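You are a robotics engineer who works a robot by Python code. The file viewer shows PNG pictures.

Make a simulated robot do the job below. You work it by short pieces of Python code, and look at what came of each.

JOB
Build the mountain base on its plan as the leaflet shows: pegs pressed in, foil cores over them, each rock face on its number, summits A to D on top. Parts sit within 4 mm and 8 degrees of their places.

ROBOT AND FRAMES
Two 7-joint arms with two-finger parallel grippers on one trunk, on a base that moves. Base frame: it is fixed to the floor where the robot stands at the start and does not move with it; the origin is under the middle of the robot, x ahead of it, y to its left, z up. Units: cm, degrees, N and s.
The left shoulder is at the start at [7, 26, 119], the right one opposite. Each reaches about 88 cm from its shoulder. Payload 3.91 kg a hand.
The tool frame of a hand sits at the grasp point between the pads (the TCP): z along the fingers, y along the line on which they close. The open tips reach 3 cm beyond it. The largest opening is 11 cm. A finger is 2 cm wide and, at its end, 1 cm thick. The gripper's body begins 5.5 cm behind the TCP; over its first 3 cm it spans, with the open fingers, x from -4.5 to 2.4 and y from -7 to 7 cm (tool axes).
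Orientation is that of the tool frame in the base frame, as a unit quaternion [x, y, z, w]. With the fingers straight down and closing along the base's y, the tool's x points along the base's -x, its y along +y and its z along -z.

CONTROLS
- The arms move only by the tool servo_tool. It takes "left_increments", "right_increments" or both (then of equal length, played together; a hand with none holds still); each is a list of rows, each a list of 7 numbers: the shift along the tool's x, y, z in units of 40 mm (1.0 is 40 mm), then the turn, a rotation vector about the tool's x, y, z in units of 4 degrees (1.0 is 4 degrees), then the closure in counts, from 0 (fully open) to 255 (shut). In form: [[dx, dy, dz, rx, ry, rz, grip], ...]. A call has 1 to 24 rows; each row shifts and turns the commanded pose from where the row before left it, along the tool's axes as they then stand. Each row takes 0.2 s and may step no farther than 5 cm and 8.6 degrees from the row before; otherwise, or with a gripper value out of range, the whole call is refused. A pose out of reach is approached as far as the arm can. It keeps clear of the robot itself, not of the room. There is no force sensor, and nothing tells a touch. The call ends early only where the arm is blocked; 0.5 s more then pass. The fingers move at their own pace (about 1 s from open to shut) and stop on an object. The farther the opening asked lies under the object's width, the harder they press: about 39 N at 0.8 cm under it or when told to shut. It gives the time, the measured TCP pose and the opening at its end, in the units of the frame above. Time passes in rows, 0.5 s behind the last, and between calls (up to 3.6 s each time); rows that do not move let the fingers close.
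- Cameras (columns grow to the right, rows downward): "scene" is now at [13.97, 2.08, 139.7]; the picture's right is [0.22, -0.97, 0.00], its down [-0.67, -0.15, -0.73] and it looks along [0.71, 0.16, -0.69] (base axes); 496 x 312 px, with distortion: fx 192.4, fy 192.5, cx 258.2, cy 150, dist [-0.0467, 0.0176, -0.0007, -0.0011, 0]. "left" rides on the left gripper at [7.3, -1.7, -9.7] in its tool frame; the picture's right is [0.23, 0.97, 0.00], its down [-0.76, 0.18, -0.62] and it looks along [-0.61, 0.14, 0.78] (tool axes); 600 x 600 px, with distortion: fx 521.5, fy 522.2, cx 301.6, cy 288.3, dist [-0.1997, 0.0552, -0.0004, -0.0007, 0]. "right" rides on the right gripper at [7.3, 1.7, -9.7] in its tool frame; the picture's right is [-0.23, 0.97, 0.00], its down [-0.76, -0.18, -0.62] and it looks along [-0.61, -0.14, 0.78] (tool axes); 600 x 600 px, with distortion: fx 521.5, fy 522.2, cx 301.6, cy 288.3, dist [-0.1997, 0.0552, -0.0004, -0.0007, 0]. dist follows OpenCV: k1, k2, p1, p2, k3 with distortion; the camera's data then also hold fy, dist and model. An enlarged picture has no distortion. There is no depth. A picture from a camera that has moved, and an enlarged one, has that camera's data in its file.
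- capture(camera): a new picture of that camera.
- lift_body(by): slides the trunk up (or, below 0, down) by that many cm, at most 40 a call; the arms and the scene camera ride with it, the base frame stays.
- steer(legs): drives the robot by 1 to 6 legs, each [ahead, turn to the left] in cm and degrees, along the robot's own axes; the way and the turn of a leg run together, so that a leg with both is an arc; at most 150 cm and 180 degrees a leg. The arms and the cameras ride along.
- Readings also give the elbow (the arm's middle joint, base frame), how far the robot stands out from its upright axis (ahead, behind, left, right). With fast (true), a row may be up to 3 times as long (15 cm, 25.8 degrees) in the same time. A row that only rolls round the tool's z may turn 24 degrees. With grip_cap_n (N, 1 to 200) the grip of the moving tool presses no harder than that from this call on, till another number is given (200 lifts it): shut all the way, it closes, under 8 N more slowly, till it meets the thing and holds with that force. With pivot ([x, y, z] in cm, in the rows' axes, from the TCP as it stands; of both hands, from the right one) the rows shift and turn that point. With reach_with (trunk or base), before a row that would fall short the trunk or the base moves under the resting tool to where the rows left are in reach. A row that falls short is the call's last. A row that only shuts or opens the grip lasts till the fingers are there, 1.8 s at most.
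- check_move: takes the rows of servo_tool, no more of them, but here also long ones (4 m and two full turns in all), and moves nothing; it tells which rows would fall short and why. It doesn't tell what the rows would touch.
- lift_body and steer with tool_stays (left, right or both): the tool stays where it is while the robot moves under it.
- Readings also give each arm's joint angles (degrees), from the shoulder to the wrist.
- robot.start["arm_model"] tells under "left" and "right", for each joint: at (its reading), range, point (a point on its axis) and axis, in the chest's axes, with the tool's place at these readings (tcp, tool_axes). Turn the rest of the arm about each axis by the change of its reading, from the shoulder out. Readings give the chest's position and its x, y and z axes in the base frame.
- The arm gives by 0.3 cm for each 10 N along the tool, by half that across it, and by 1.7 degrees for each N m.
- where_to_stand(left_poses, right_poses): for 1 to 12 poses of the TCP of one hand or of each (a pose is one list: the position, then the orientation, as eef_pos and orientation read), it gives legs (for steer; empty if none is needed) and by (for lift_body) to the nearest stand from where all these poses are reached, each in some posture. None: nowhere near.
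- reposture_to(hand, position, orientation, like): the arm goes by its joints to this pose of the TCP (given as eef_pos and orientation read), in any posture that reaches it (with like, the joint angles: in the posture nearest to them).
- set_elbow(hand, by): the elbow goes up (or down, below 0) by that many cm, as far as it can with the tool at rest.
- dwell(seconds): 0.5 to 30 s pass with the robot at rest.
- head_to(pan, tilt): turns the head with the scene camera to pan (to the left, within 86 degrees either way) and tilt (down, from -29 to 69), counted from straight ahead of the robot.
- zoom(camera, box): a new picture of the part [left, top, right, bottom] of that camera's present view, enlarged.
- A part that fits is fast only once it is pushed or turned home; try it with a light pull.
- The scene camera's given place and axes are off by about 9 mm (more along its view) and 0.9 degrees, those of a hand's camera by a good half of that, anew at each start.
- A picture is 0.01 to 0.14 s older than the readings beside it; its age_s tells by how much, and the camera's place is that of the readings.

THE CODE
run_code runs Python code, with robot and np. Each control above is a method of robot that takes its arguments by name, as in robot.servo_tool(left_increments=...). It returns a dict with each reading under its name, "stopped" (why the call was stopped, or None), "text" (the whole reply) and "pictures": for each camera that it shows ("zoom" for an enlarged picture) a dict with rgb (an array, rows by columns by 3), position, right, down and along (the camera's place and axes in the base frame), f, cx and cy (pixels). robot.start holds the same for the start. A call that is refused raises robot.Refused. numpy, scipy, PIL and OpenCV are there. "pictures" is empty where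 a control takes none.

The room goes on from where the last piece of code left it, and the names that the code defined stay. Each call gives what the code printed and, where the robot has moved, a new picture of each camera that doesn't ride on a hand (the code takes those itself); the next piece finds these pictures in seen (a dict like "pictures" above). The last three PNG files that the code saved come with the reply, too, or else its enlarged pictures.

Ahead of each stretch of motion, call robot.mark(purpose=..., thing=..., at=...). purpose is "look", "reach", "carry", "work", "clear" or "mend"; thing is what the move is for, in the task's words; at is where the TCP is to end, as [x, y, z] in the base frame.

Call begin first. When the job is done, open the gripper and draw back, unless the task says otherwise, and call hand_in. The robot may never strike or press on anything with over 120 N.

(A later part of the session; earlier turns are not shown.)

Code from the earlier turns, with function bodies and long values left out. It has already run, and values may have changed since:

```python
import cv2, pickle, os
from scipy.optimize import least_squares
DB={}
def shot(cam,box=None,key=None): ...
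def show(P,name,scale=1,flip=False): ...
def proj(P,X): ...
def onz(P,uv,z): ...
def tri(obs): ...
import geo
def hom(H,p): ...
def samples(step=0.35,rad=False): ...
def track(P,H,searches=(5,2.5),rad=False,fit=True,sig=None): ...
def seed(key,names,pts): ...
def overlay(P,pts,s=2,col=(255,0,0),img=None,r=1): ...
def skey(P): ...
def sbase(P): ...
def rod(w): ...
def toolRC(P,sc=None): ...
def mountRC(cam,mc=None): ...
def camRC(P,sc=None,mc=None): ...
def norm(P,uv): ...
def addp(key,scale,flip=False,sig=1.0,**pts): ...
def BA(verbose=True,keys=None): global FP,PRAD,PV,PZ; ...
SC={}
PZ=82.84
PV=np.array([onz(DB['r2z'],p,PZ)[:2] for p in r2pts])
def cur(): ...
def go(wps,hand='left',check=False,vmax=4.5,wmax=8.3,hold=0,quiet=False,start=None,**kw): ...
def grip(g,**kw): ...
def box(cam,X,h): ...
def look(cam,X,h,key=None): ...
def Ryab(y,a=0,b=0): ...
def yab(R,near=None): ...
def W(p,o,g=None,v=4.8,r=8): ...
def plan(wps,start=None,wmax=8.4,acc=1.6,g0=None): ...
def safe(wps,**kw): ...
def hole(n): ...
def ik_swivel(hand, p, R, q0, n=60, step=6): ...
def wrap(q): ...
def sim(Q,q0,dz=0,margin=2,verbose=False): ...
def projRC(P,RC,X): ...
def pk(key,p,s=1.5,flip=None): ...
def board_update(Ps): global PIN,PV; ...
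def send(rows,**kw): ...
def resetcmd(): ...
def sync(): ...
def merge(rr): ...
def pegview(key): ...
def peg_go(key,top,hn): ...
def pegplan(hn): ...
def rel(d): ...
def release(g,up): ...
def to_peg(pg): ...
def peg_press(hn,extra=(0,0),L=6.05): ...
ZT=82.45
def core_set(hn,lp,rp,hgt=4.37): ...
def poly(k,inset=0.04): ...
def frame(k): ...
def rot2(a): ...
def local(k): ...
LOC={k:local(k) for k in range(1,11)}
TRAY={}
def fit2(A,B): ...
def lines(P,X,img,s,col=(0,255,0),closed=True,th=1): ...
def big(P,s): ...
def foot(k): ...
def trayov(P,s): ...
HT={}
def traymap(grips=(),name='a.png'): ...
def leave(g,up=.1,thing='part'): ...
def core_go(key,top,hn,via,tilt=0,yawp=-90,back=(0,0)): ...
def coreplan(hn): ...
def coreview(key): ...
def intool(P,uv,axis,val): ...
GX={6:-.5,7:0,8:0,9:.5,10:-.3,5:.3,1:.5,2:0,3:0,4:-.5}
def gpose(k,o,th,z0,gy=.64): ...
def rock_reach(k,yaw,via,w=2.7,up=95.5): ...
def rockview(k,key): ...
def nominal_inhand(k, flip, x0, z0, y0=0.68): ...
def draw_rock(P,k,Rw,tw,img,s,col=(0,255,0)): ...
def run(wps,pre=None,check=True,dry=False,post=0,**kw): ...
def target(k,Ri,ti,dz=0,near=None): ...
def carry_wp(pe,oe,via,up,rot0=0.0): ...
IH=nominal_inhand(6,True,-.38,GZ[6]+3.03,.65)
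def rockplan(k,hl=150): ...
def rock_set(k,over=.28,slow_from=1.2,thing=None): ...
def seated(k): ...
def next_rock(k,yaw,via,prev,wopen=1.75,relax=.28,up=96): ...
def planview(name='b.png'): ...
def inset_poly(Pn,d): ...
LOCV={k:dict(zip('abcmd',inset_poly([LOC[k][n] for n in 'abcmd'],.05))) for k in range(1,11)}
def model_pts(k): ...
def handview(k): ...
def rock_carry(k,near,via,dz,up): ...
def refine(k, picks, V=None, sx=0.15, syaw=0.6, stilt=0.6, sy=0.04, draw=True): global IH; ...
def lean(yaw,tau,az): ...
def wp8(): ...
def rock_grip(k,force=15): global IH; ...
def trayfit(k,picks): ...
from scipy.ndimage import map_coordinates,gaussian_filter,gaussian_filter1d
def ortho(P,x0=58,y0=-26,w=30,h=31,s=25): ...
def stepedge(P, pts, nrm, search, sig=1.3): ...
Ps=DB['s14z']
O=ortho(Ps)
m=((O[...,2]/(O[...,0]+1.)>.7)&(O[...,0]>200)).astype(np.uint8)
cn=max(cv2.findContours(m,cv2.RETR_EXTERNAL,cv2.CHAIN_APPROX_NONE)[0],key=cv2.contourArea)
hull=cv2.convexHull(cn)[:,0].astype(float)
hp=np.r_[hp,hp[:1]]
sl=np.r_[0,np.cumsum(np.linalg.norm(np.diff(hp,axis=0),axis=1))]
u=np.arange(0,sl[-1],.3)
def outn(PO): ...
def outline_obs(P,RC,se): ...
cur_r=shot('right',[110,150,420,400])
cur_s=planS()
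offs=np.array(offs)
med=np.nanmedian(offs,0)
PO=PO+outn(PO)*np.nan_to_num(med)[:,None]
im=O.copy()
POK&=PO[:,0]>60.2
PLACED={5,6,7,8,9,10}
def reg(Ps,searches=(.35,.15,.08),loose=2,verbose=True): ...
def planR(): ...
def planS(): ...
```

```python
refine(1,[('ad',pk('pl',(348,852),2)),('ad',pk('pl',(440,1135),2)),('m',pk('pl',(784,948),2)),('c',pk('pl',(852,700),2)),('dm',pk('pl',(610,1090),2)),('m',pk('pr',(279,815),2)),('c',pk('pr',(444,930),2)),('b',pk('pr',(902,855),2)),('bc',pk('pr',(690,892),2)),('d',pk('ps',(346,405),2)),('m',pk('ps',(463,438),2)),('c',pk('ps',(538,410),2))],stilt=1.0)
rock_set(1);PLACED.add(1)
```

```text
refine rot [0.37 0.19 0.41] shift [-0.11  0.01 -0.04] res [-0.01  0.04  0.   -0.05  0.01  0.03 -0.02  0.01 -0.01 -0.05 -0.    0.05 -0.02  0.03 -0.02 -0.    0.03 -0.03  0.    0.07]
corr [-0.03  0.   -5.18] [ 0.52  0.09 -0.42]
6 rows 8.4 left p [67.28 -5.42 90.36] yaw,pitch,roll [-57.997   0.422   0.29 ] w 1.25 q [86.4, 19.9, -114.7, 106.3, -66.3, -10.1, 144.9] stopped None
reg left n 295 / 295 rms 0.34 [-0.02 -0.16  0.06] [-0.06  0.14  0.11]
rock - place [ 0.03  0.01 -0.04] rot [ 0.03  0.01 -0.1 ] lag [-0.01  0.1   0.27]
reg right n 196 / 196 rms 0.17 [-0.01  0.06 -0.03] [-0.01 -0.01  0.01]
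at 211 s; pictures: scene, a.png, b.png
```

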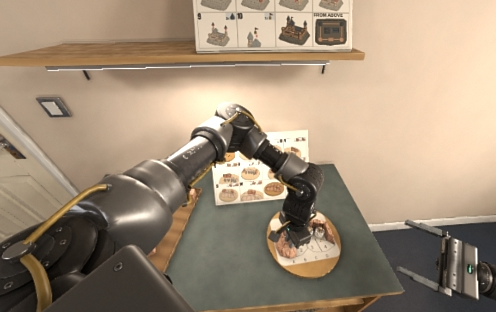

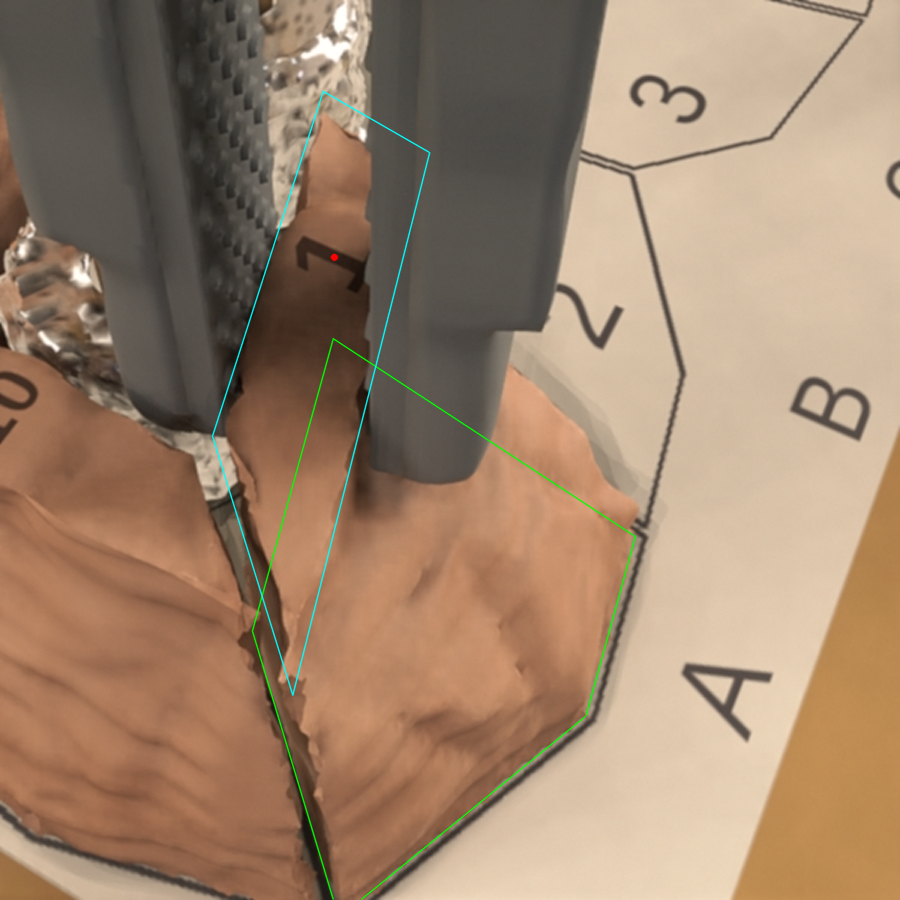

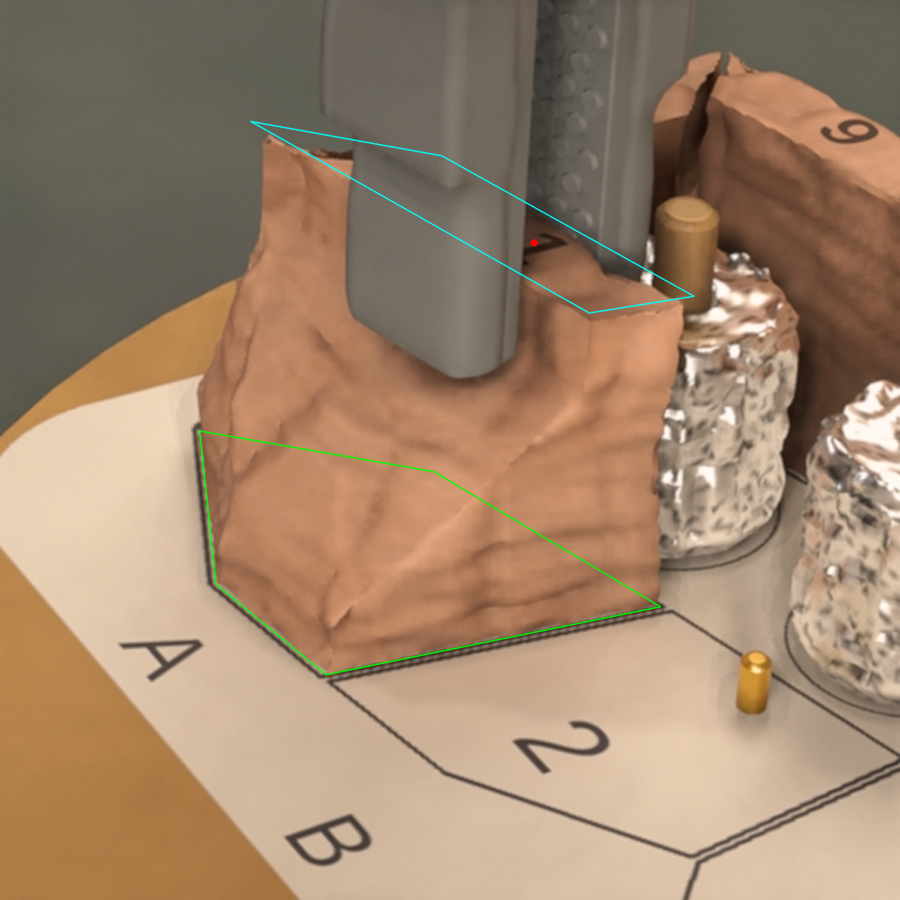

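```python
trayfit(2,[('b',pk('s0b',(405,207),2)),('c',pk('s0b',(325,234),2)),('b',pk('l0z',(325,570),1.6,False)),('c',pk('l0z',(385,545),1.6,False)),('L',pk('l0z',(365,673),1.6,False)),('L',pk('s0b',(329,81),2)),('d',pk('l15zf',(827,555)))])
next_rock(2,TRAY[2][1]-180,[(73,20,96)],'rock face 1',wopen=1.66,relax=.27)
```

```text
2 [65.005 50.758] 52.1 [0.13 0.14 0.08 0.16 0.13 0.14 0.05]
16 rows: 8.4 every row is in reach
17 rows 8.4 left p [64.52 51.32 90.01] yaw,pitch,roll [-127.689    0.       0.   ] w 2.75 q [80.7, 108.5, -116.5, 108.3, -55.4, -7.5, -13.2] stopped None
meas-cmd [ 0.05  0.1  -0.05] [-0.01  0.08  0.29]
reg right n 145 / 145 rms 0.13 [0.   0.06 0.05] [-0.04 -0.    0.03]
at 216 s; pictures: scene, a.png, b.png
```

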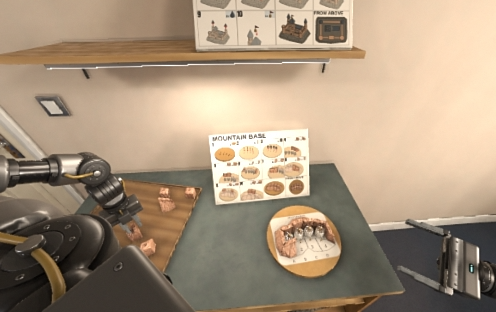

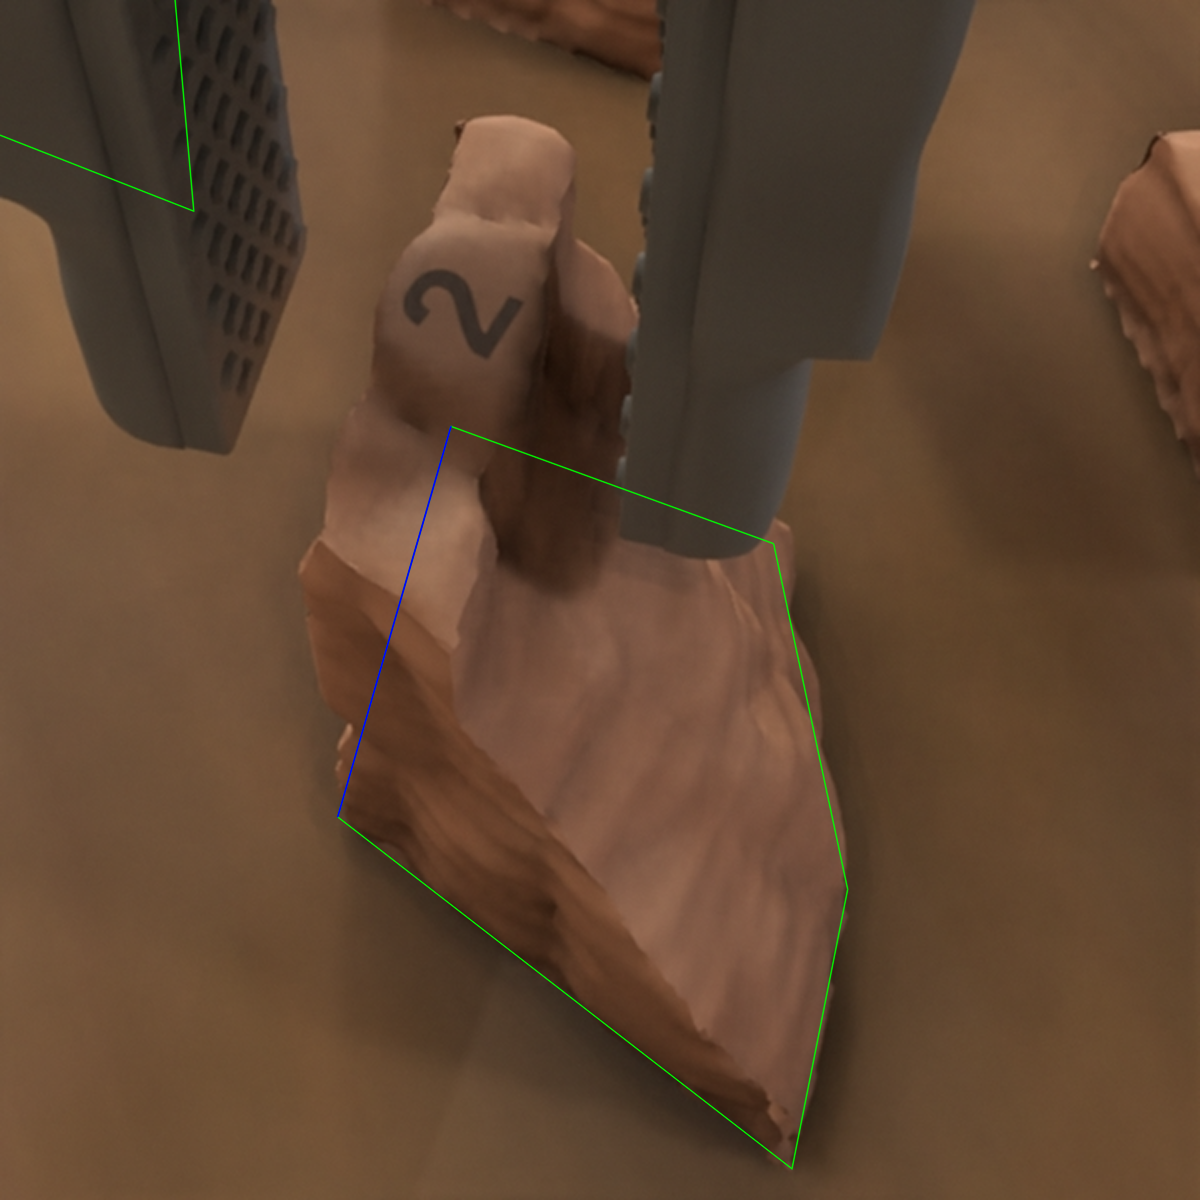

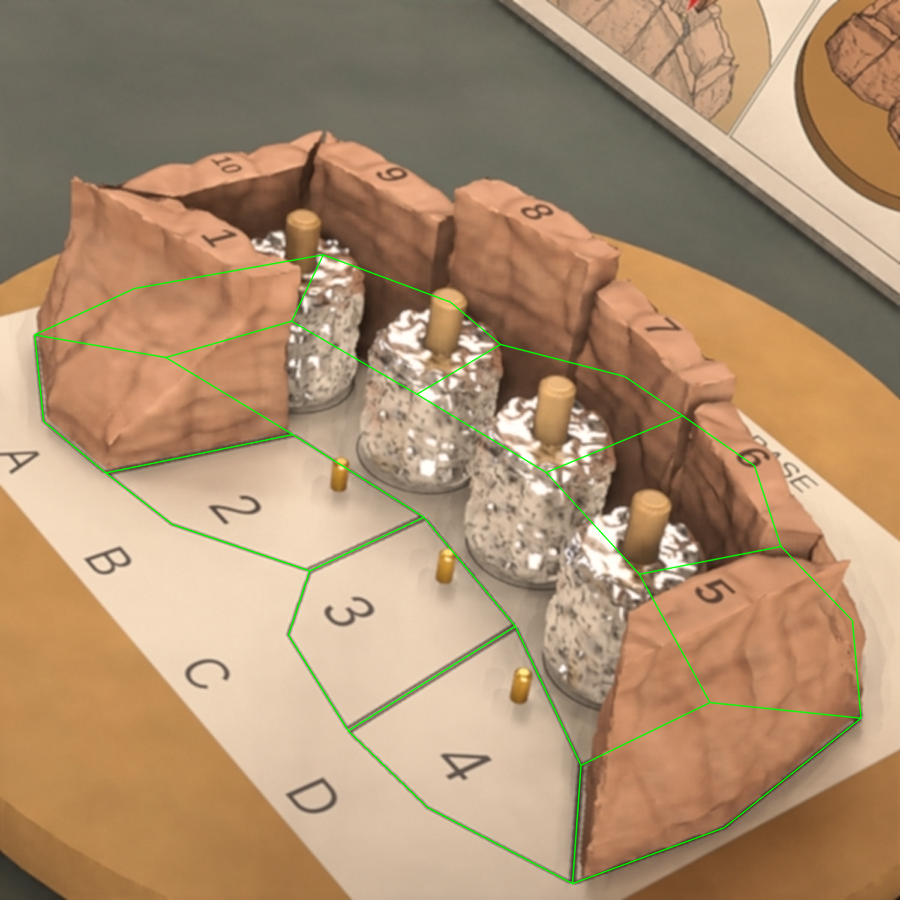

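```python
trayfit(2,[('a',pk('g2',(341,815),2)),('d',pk('g2',(792,1165),2)),('m',pk('g2',(849,890),2)),('L',pk('g2',(461,311),2))])
rock_grip(2)
rock_carry(2,-59,[(73,21)],5.5,97.5)
```

```text
2 [65.024 50.858] 52.5 [0.11 0.03 0.06 0.18]
offset local [-0.02  0.03] dz 0.05 yaw 0.1
left p [64.51 51.32 90.  ] yaw,pitch,roll [-128.049   -0.103   -0.05 ] w 1.26 q [80.5, 108.5, -116.5, 108.3, -55.1, -7.5, -13.7] stopped None
16 rows: 8.4 every row is in reach
16 rows 8.4 left p [69.6  -9.28 96.66] yaw,pitch,roll [-59.078   0.      0.   ] w 1.26 q [91.8, 17.3, -109.4, 101.4, -71.2, -2.0, 142.1] stopped None
meas-cmd [-0.03 -0.01 -0.15] [-0.04  0.06 -0.1 ]
reg left n 306 / 308 rms 0.39 [ 0.06 -0.2   0.01] [-0.02  0.03  0.06]
reg right n 188 / 188 rms 0.17 [0.01 0.04 0.  ] [-0.01 -0.01  0.02]
reg scene n 190 / 190 rms 0.13 [ 0.01  0.01 -0.01] [ 0.05  0.02 -0.02]
rock - place [-0.02  0.02  5.41] rot [ 0.02 -0.14 -0.09]
at 222 s; pictures: scene, a.png, b.png, c.png
```

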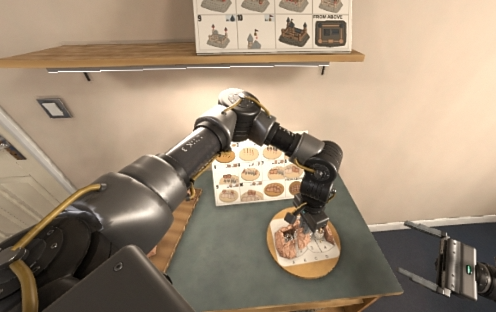

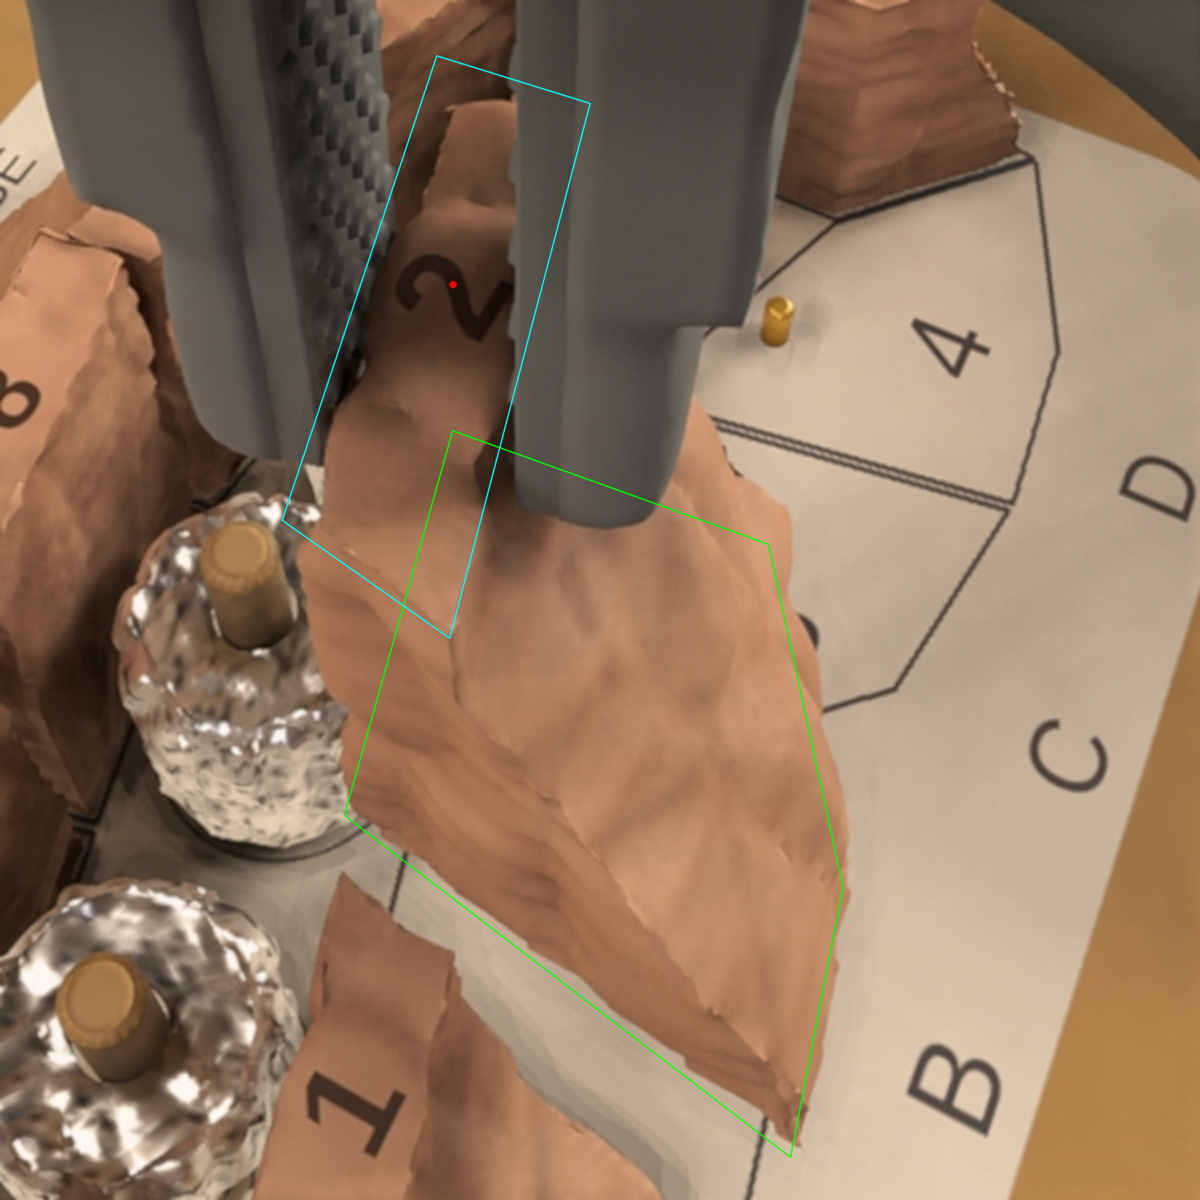

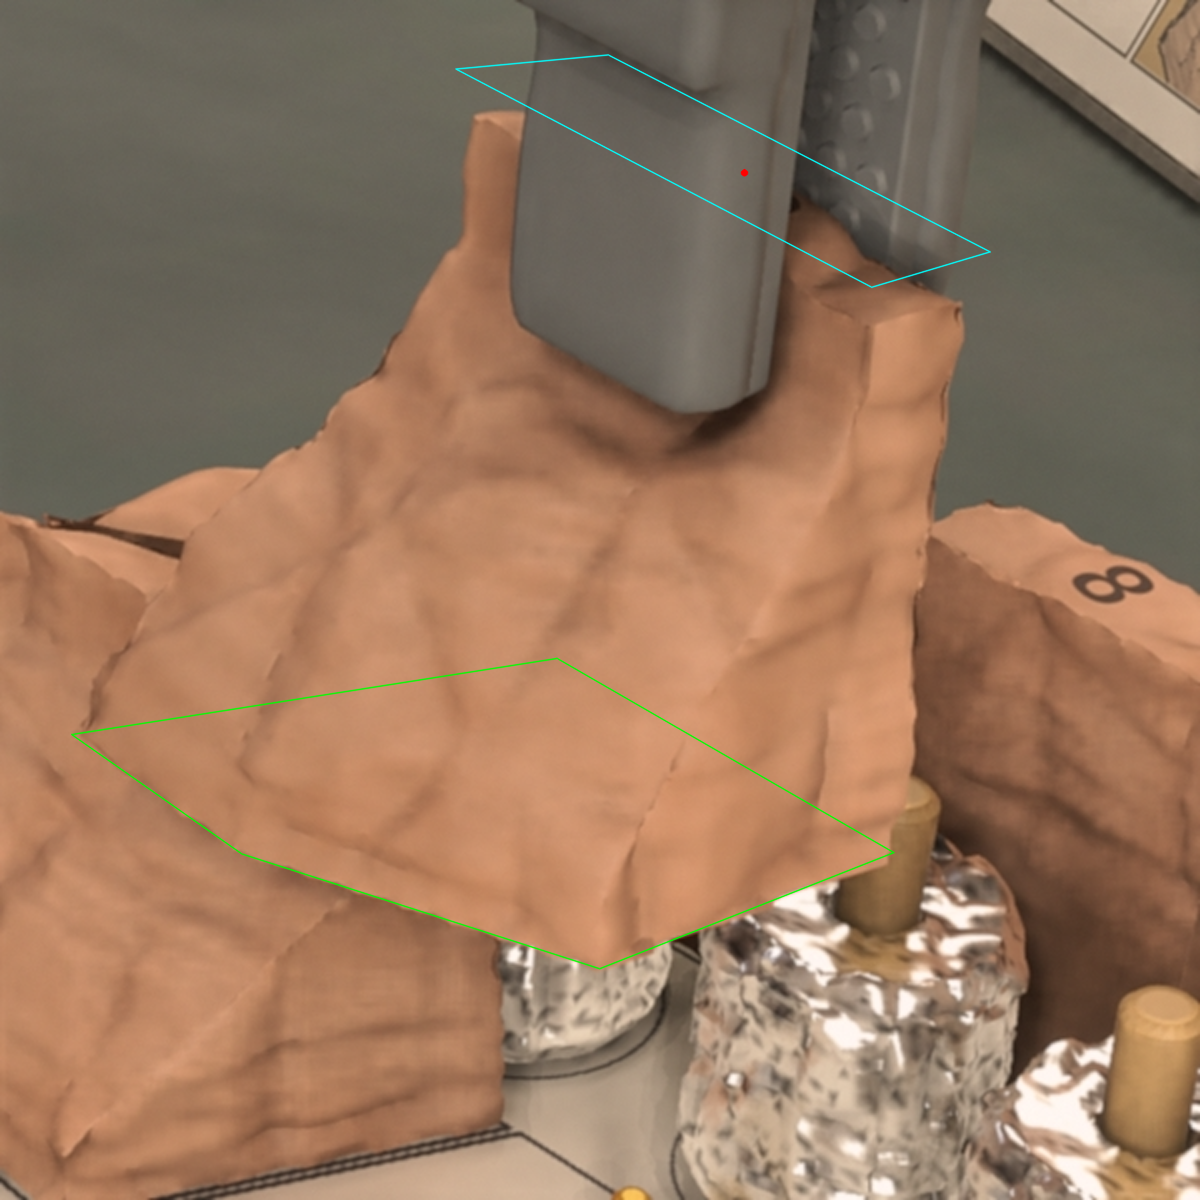

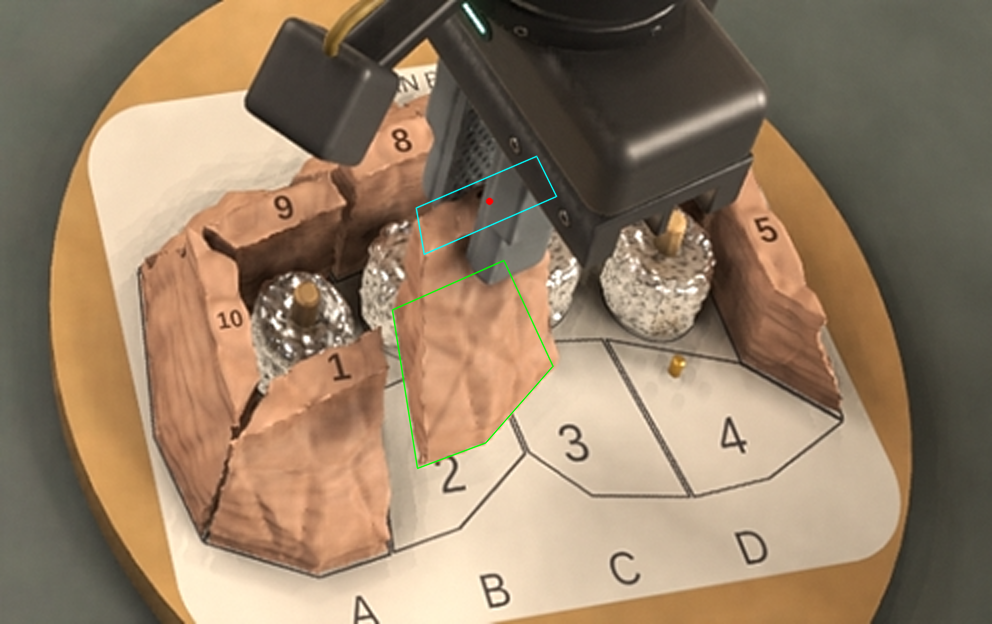

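```python
refine(2,[('a',pk('pl',(349,812),2)),('ad',pk('pl',(530,945),2)),('d',pk('pl',(800,1148),2)),('m',pk('pl',(851,890),2)),('c',pk('pr',(600,968),2)),('b',pk('pr',(890,860),2)),('cm',pk('pr',(400,910),2)),('d',pk('pr',(80,735),2)),('d',pk('ps',(420,465),2)),('c',pk('ps',(554,365),2))],stilt=1.0)
rock_set(2);PLACED.add(2)
```

```text
refine rot [ 0.39 -0.13 -0.01] shift [-0.06  0.   -0.  ] res [ 0.01 -0.01  0.02 -0.02  0.03 -0.05 -0.05  0.01  0.03  0.04 -0.03  0.03 -0.06  0.    0.    0.08  0.03  0.01]
corr [-0.01  0.03 -5.4 ] [ 0.07 -0.26  0.1 ]
6 rows 8.4 left p [69.65 -9.24 91.34] yaw,pitch,roll [-58.822  -0.087   0.312] w 1.27 q [86.1, 15.9, -112.7, 96.2, -67.0, -6.5, 138.9] stopped None
reg left n 242 / 243 rms 0.41 [ 0.02 -0.04  0.05] [0.02 0.05 0.03]
rock - place [-0.01  0.02 -0.01] rot [-0.04  0.07  0.3 ] lag [-0.03  0.04  0.21]
reg right n 170 / 170 rms 0.17 [-0.04  0.08 -0.02] [ 0.09 -0.01 -0.  ]
at 223 s; pictures: scene, a.png, b.png
```

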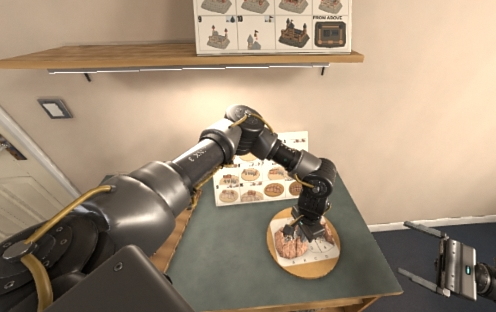

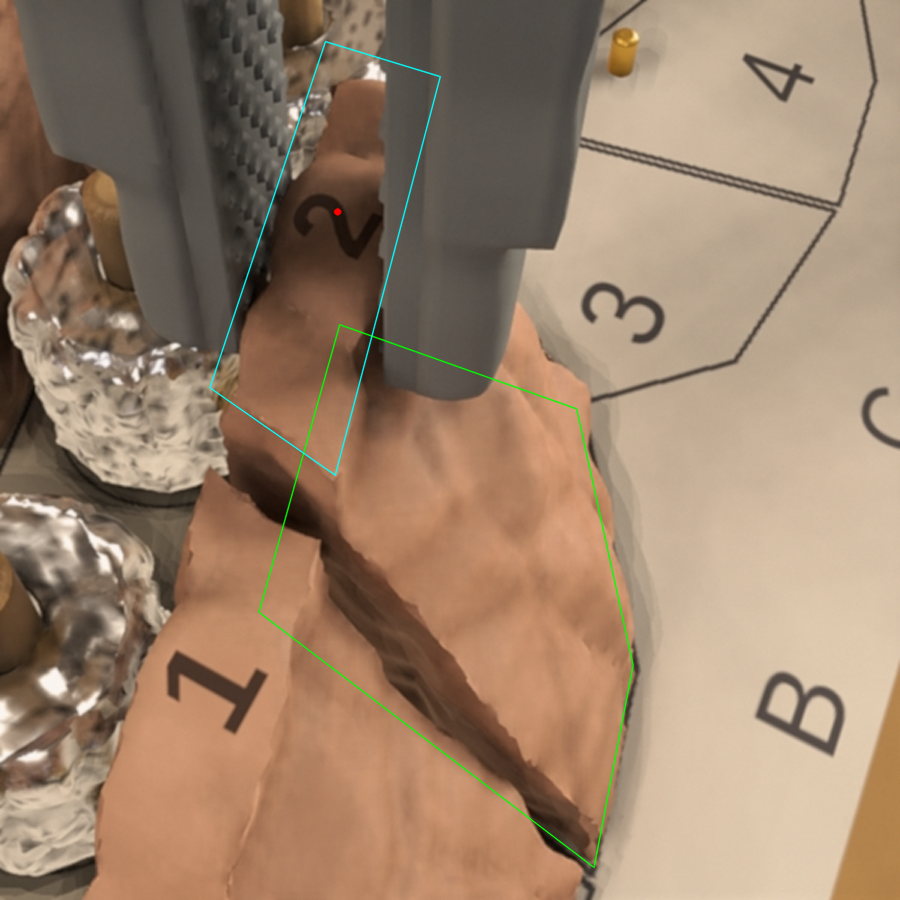

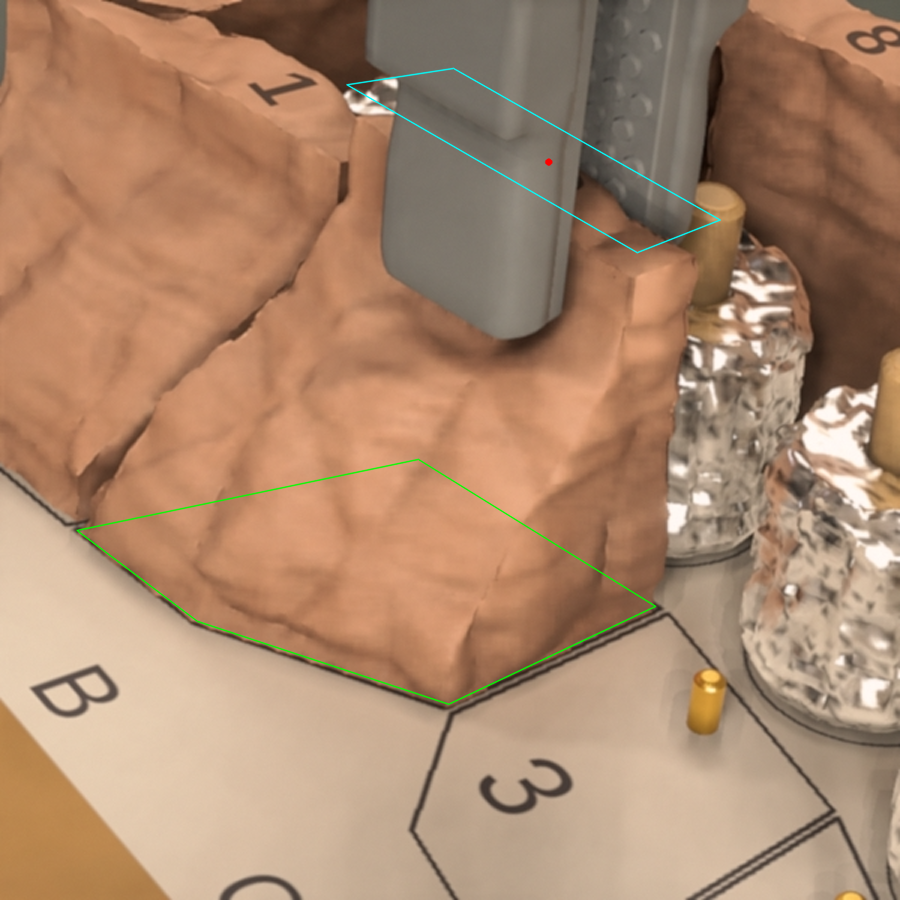

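```python
a=shot('scene')
show(a,'a.png',2)
show(trayov(DB['s17a'],2.5),'b.png')
```

```text
at 223 s; pictures: a.png, b.png
```

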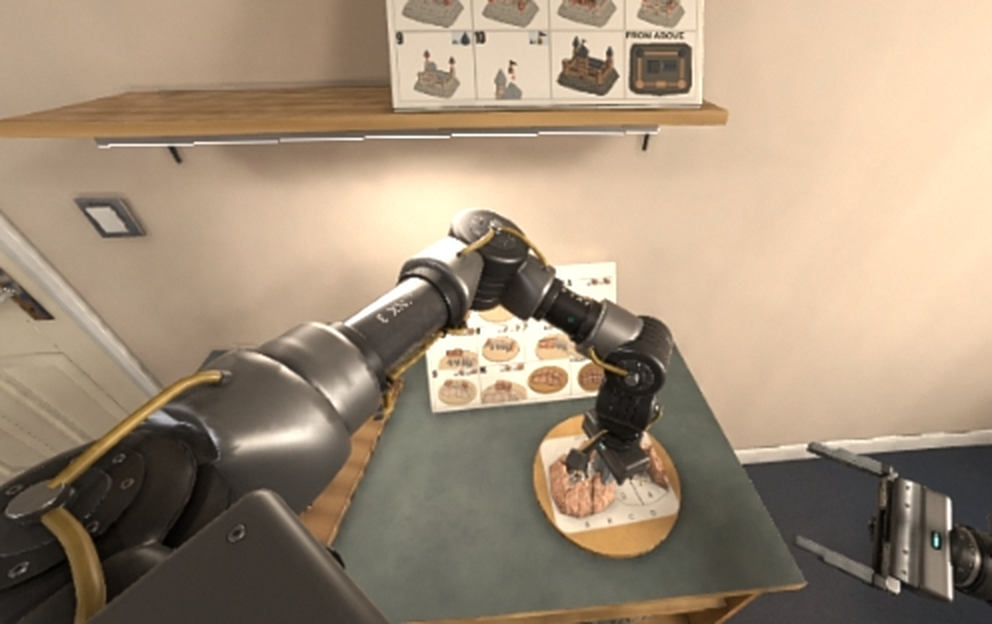

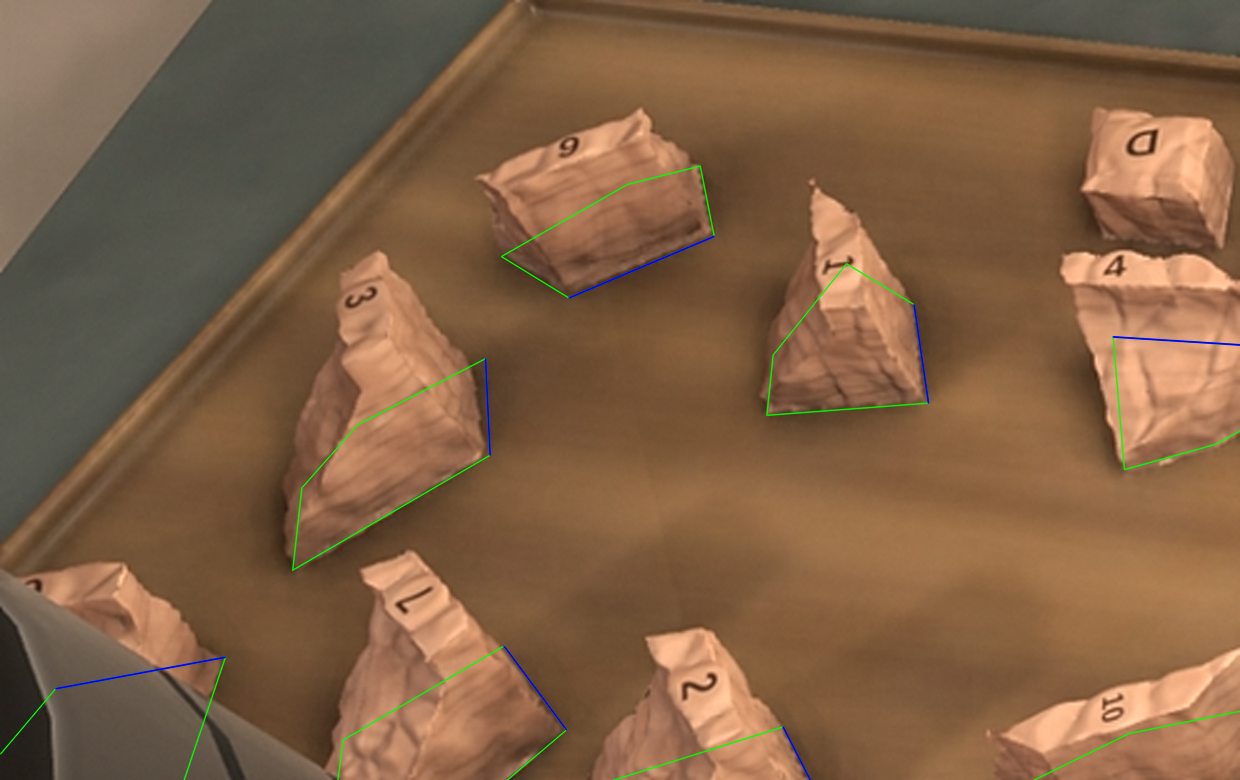

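```python
next_rock(3,TRAY[3][1]-180,[(73,20,96),(74,46,96)],'rock face 2',relax=.21)
```

```text
20 rows: 8.4 every row is in reach
21 rows 8.4 left p [74.06 68.11 90.19] yaw,pitch,roll [-140.122   -0.039    0.108] w 2.65 q [77.1, 92.1, -125.8, 54.4, -47.4, 26.4, -49.8] stopped None
meas-cmd [ 0.14  0.16 -0.01] [-0.08  0.01  0.22]
reg right n 121 / 121 rms 0.12 [-0.05  0.04  0.  ] [0.06 0.   0.02]
at 229 s; pictures: scene, a.png, b.png
```

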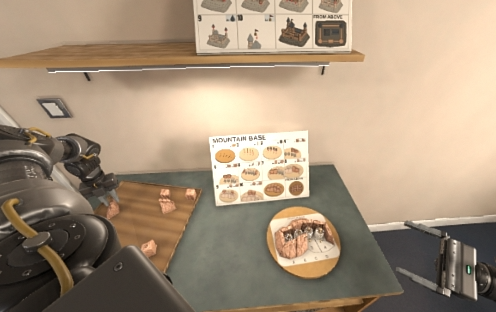

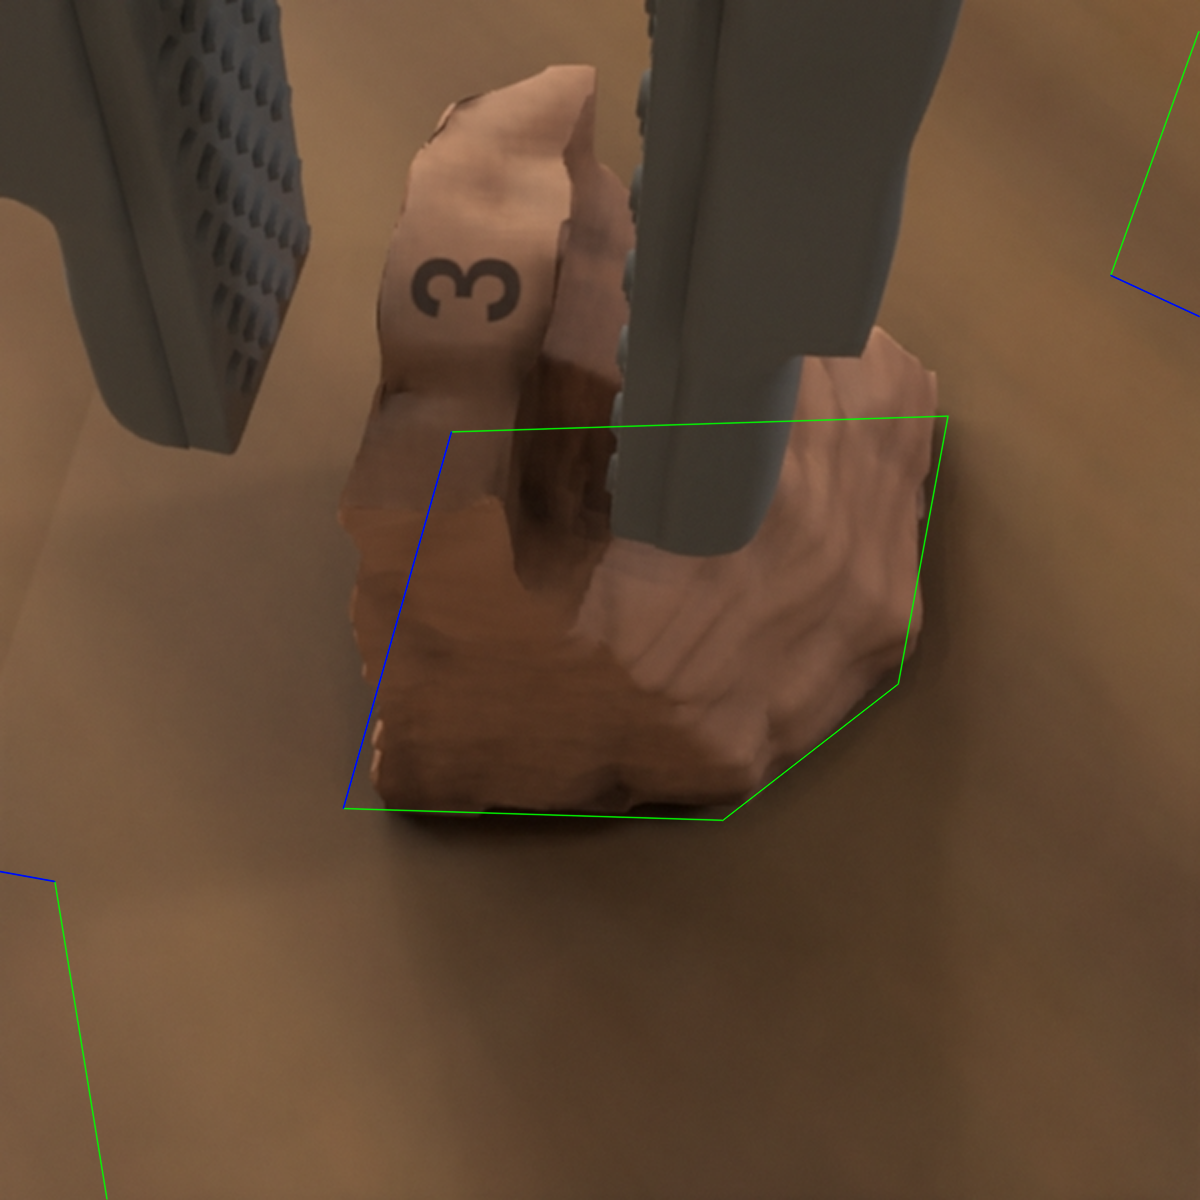

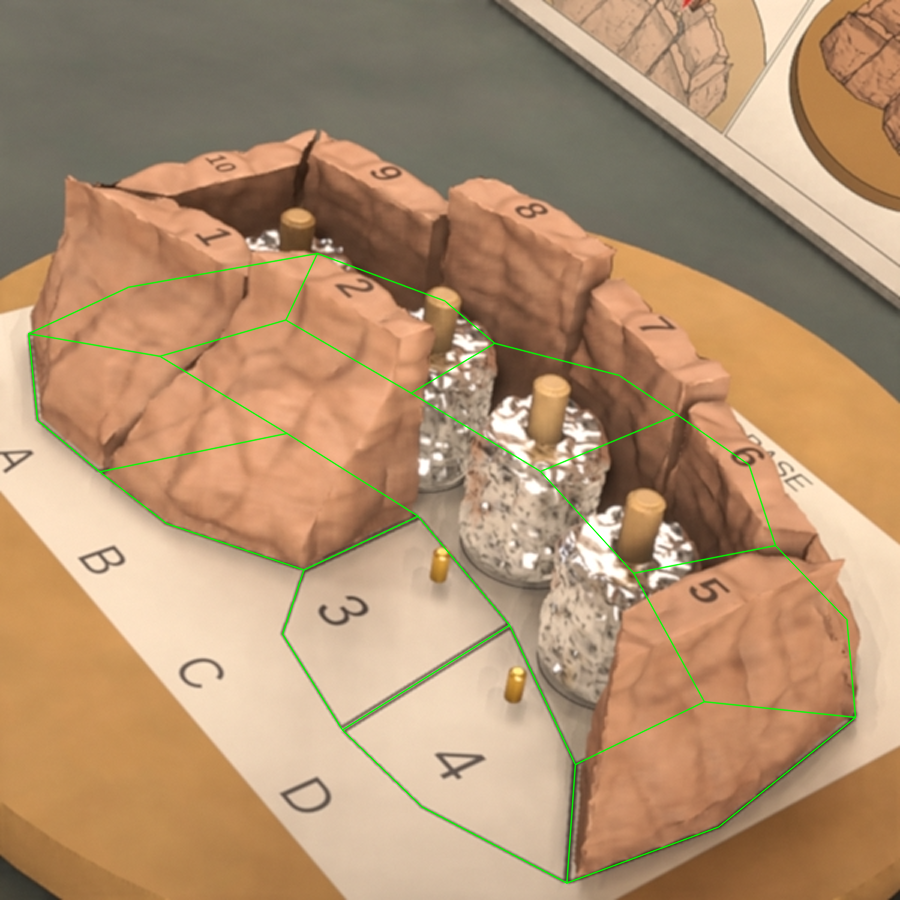

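```python
P=DB['g3'];h,w=P['rgb'].shape[:2]
for n,q in zip('abcmd',foot(3)):
    u,v=proj(P,q[None])[0];print(n,(w-1-u)*2,(h-1-v)*2)
print(LOCV[3],LOC[3])
o,th=TRAY[3]
for hh in (5.4,5.7,6.0):
    u,v=proj(P,np.r_[rot2(th)@[0,.65]+o,ZT+hh][None])[0];print(hh,(w-1-u)*2,(h-1-v)*2)
print(tri([pk('g3',(466,290),2),pk('s17a',(360,297),2.5)]))
show(P,'a.png',2,True)
```

```text
a 342.2986894235138 807.5290694539652
b 450.4395910021219 430.9093140952434
c 947.0514114679579 415.153515847168
m 897.3403931324856 683.0106743606099
d 721.9246370565947 819.3212749470493
{'a': array([1.904, 0.05 ]), 'b': array([-1.927,  0.05 ]), 'c': array([-3.238,  4.853]), 'm': array([-0.354,  4.665]), 'd': array([1.243, 3.299])} {'a': array([ 1.965, -0.   ]), 'b': array([-1.965, -0.   ]), 'c': array([-3.305,  4.908]), 'm': array([-0.334,  4.714]), 'd': array([1.289, 3.326]), 'pin': array([-0.016,  0.692])}
5.4 452.3721784231252 311.9014684366773
5.7 451.39621139575513 289.2224659815555
6.0 450.38706805864126 265.7725300942269
(array([73.799, 68.161, 88.292]), array([0.043, 0.043]))
at 229 s; pictures: a.png
```

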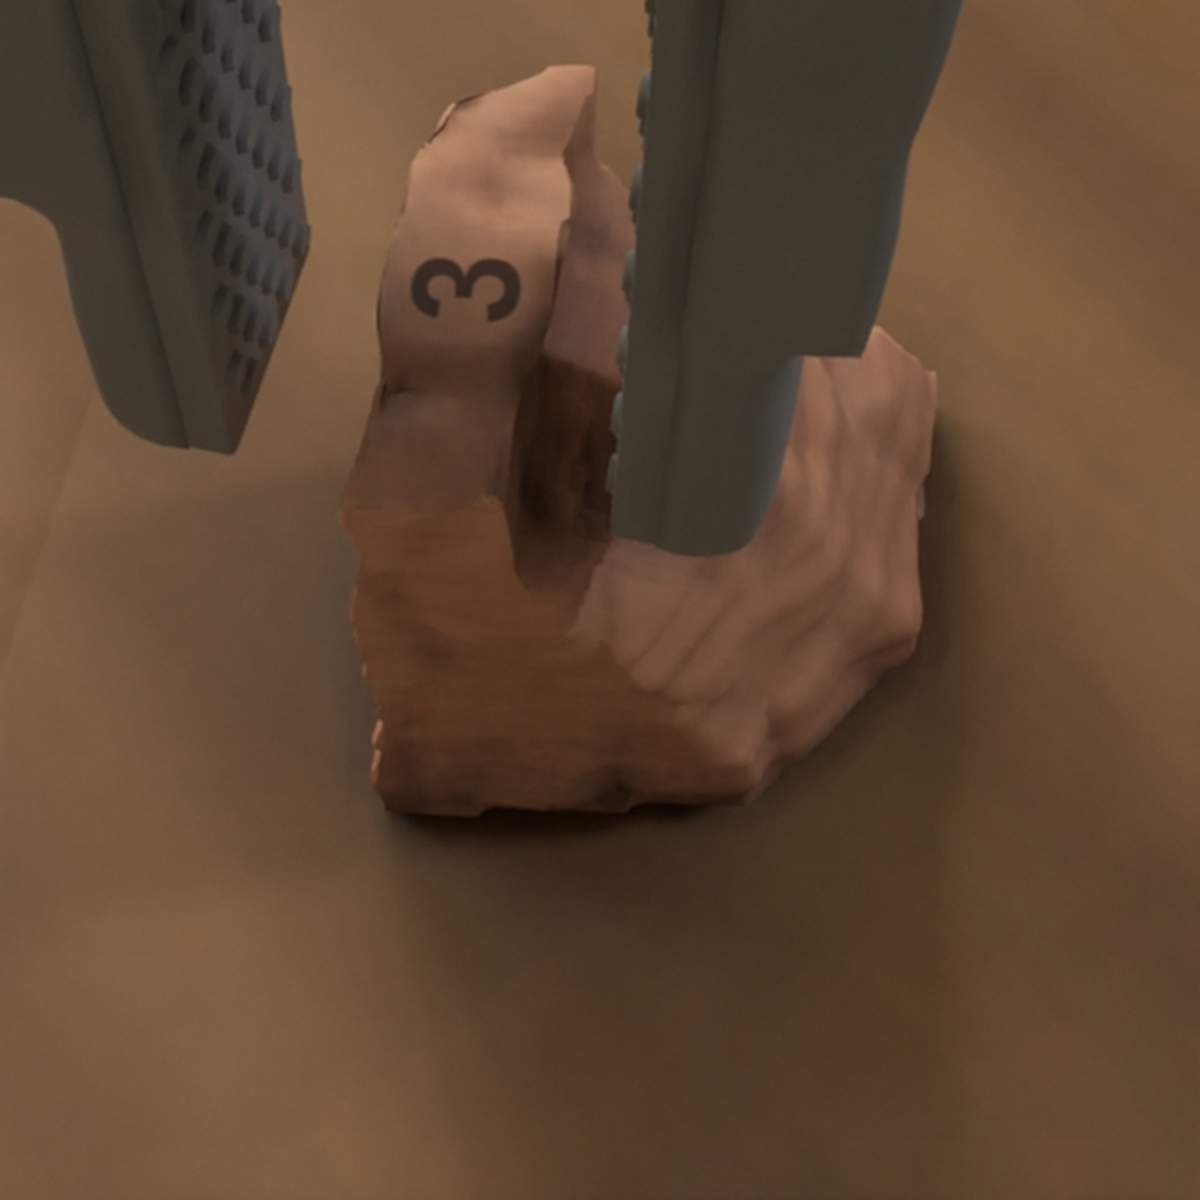

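```python
HT[3]=5.84
trayfit(3,[('a',pk('g3',(385,812),2)),('d',pk('g3',(750,802),2)),('m',pk('g3',(915,655),2)),('L',pk('g3',(466,290),2))])
rock_grip(3)
print(target(3,*IH,dz=6.2,near=-79))
rock_carry(3,-79,[(74,46),(72,18)],6.2,98)
```

```text
3 [74.217 67.671] 43.9 [0.05 0.02 0.05 0.07]
offset local [-0.18  0.16] dz 0.01 yaw 4.0
left p [73.66 68.11 90.25] yaw,pitch,roll [-136.099   -0.043    0.106] w 1.26 q [77.2, 92.7, -125.3, 55.4, -47.7, 25.7, -46.0] stopped None
(array([ 70.98 , -12.821,  97.792]), array([-79.431,   0.   ,   0.   ]))
20 rows: 8.4 every row is in reach
20 rows 8.4 left p [ 70.98 -12.71  97.6 ] yaw,pitch,roll [-79.45    0.235   0.103] w 1.26 q [93.3, 12.6, -109.9, 92.9, -70.9, 2.4, 118.5] stopped None
meas-cmd [ 0.05  0.12 -0.06] [0.19 0.02 0.01]
reg left n 227 / 227 rms 0.33 [-0.01  0.    0.12] [-0.01  0.    0.11]
reg right n 167 / 167 rms 0.17 [ 0.01  0.03 -0.  ] [ 0.02 -0.02  0.01]
reg scene n 213 / 213 rms 0.19 [ 0.02  0.02 -0.02] [ 0.07  0.01 -0.03]
rock - place [0.03 0.15 6.25] rot [0.17 0.03 0.12]
at 236 s; pictures: scene, a.png, b.png, c.png
```

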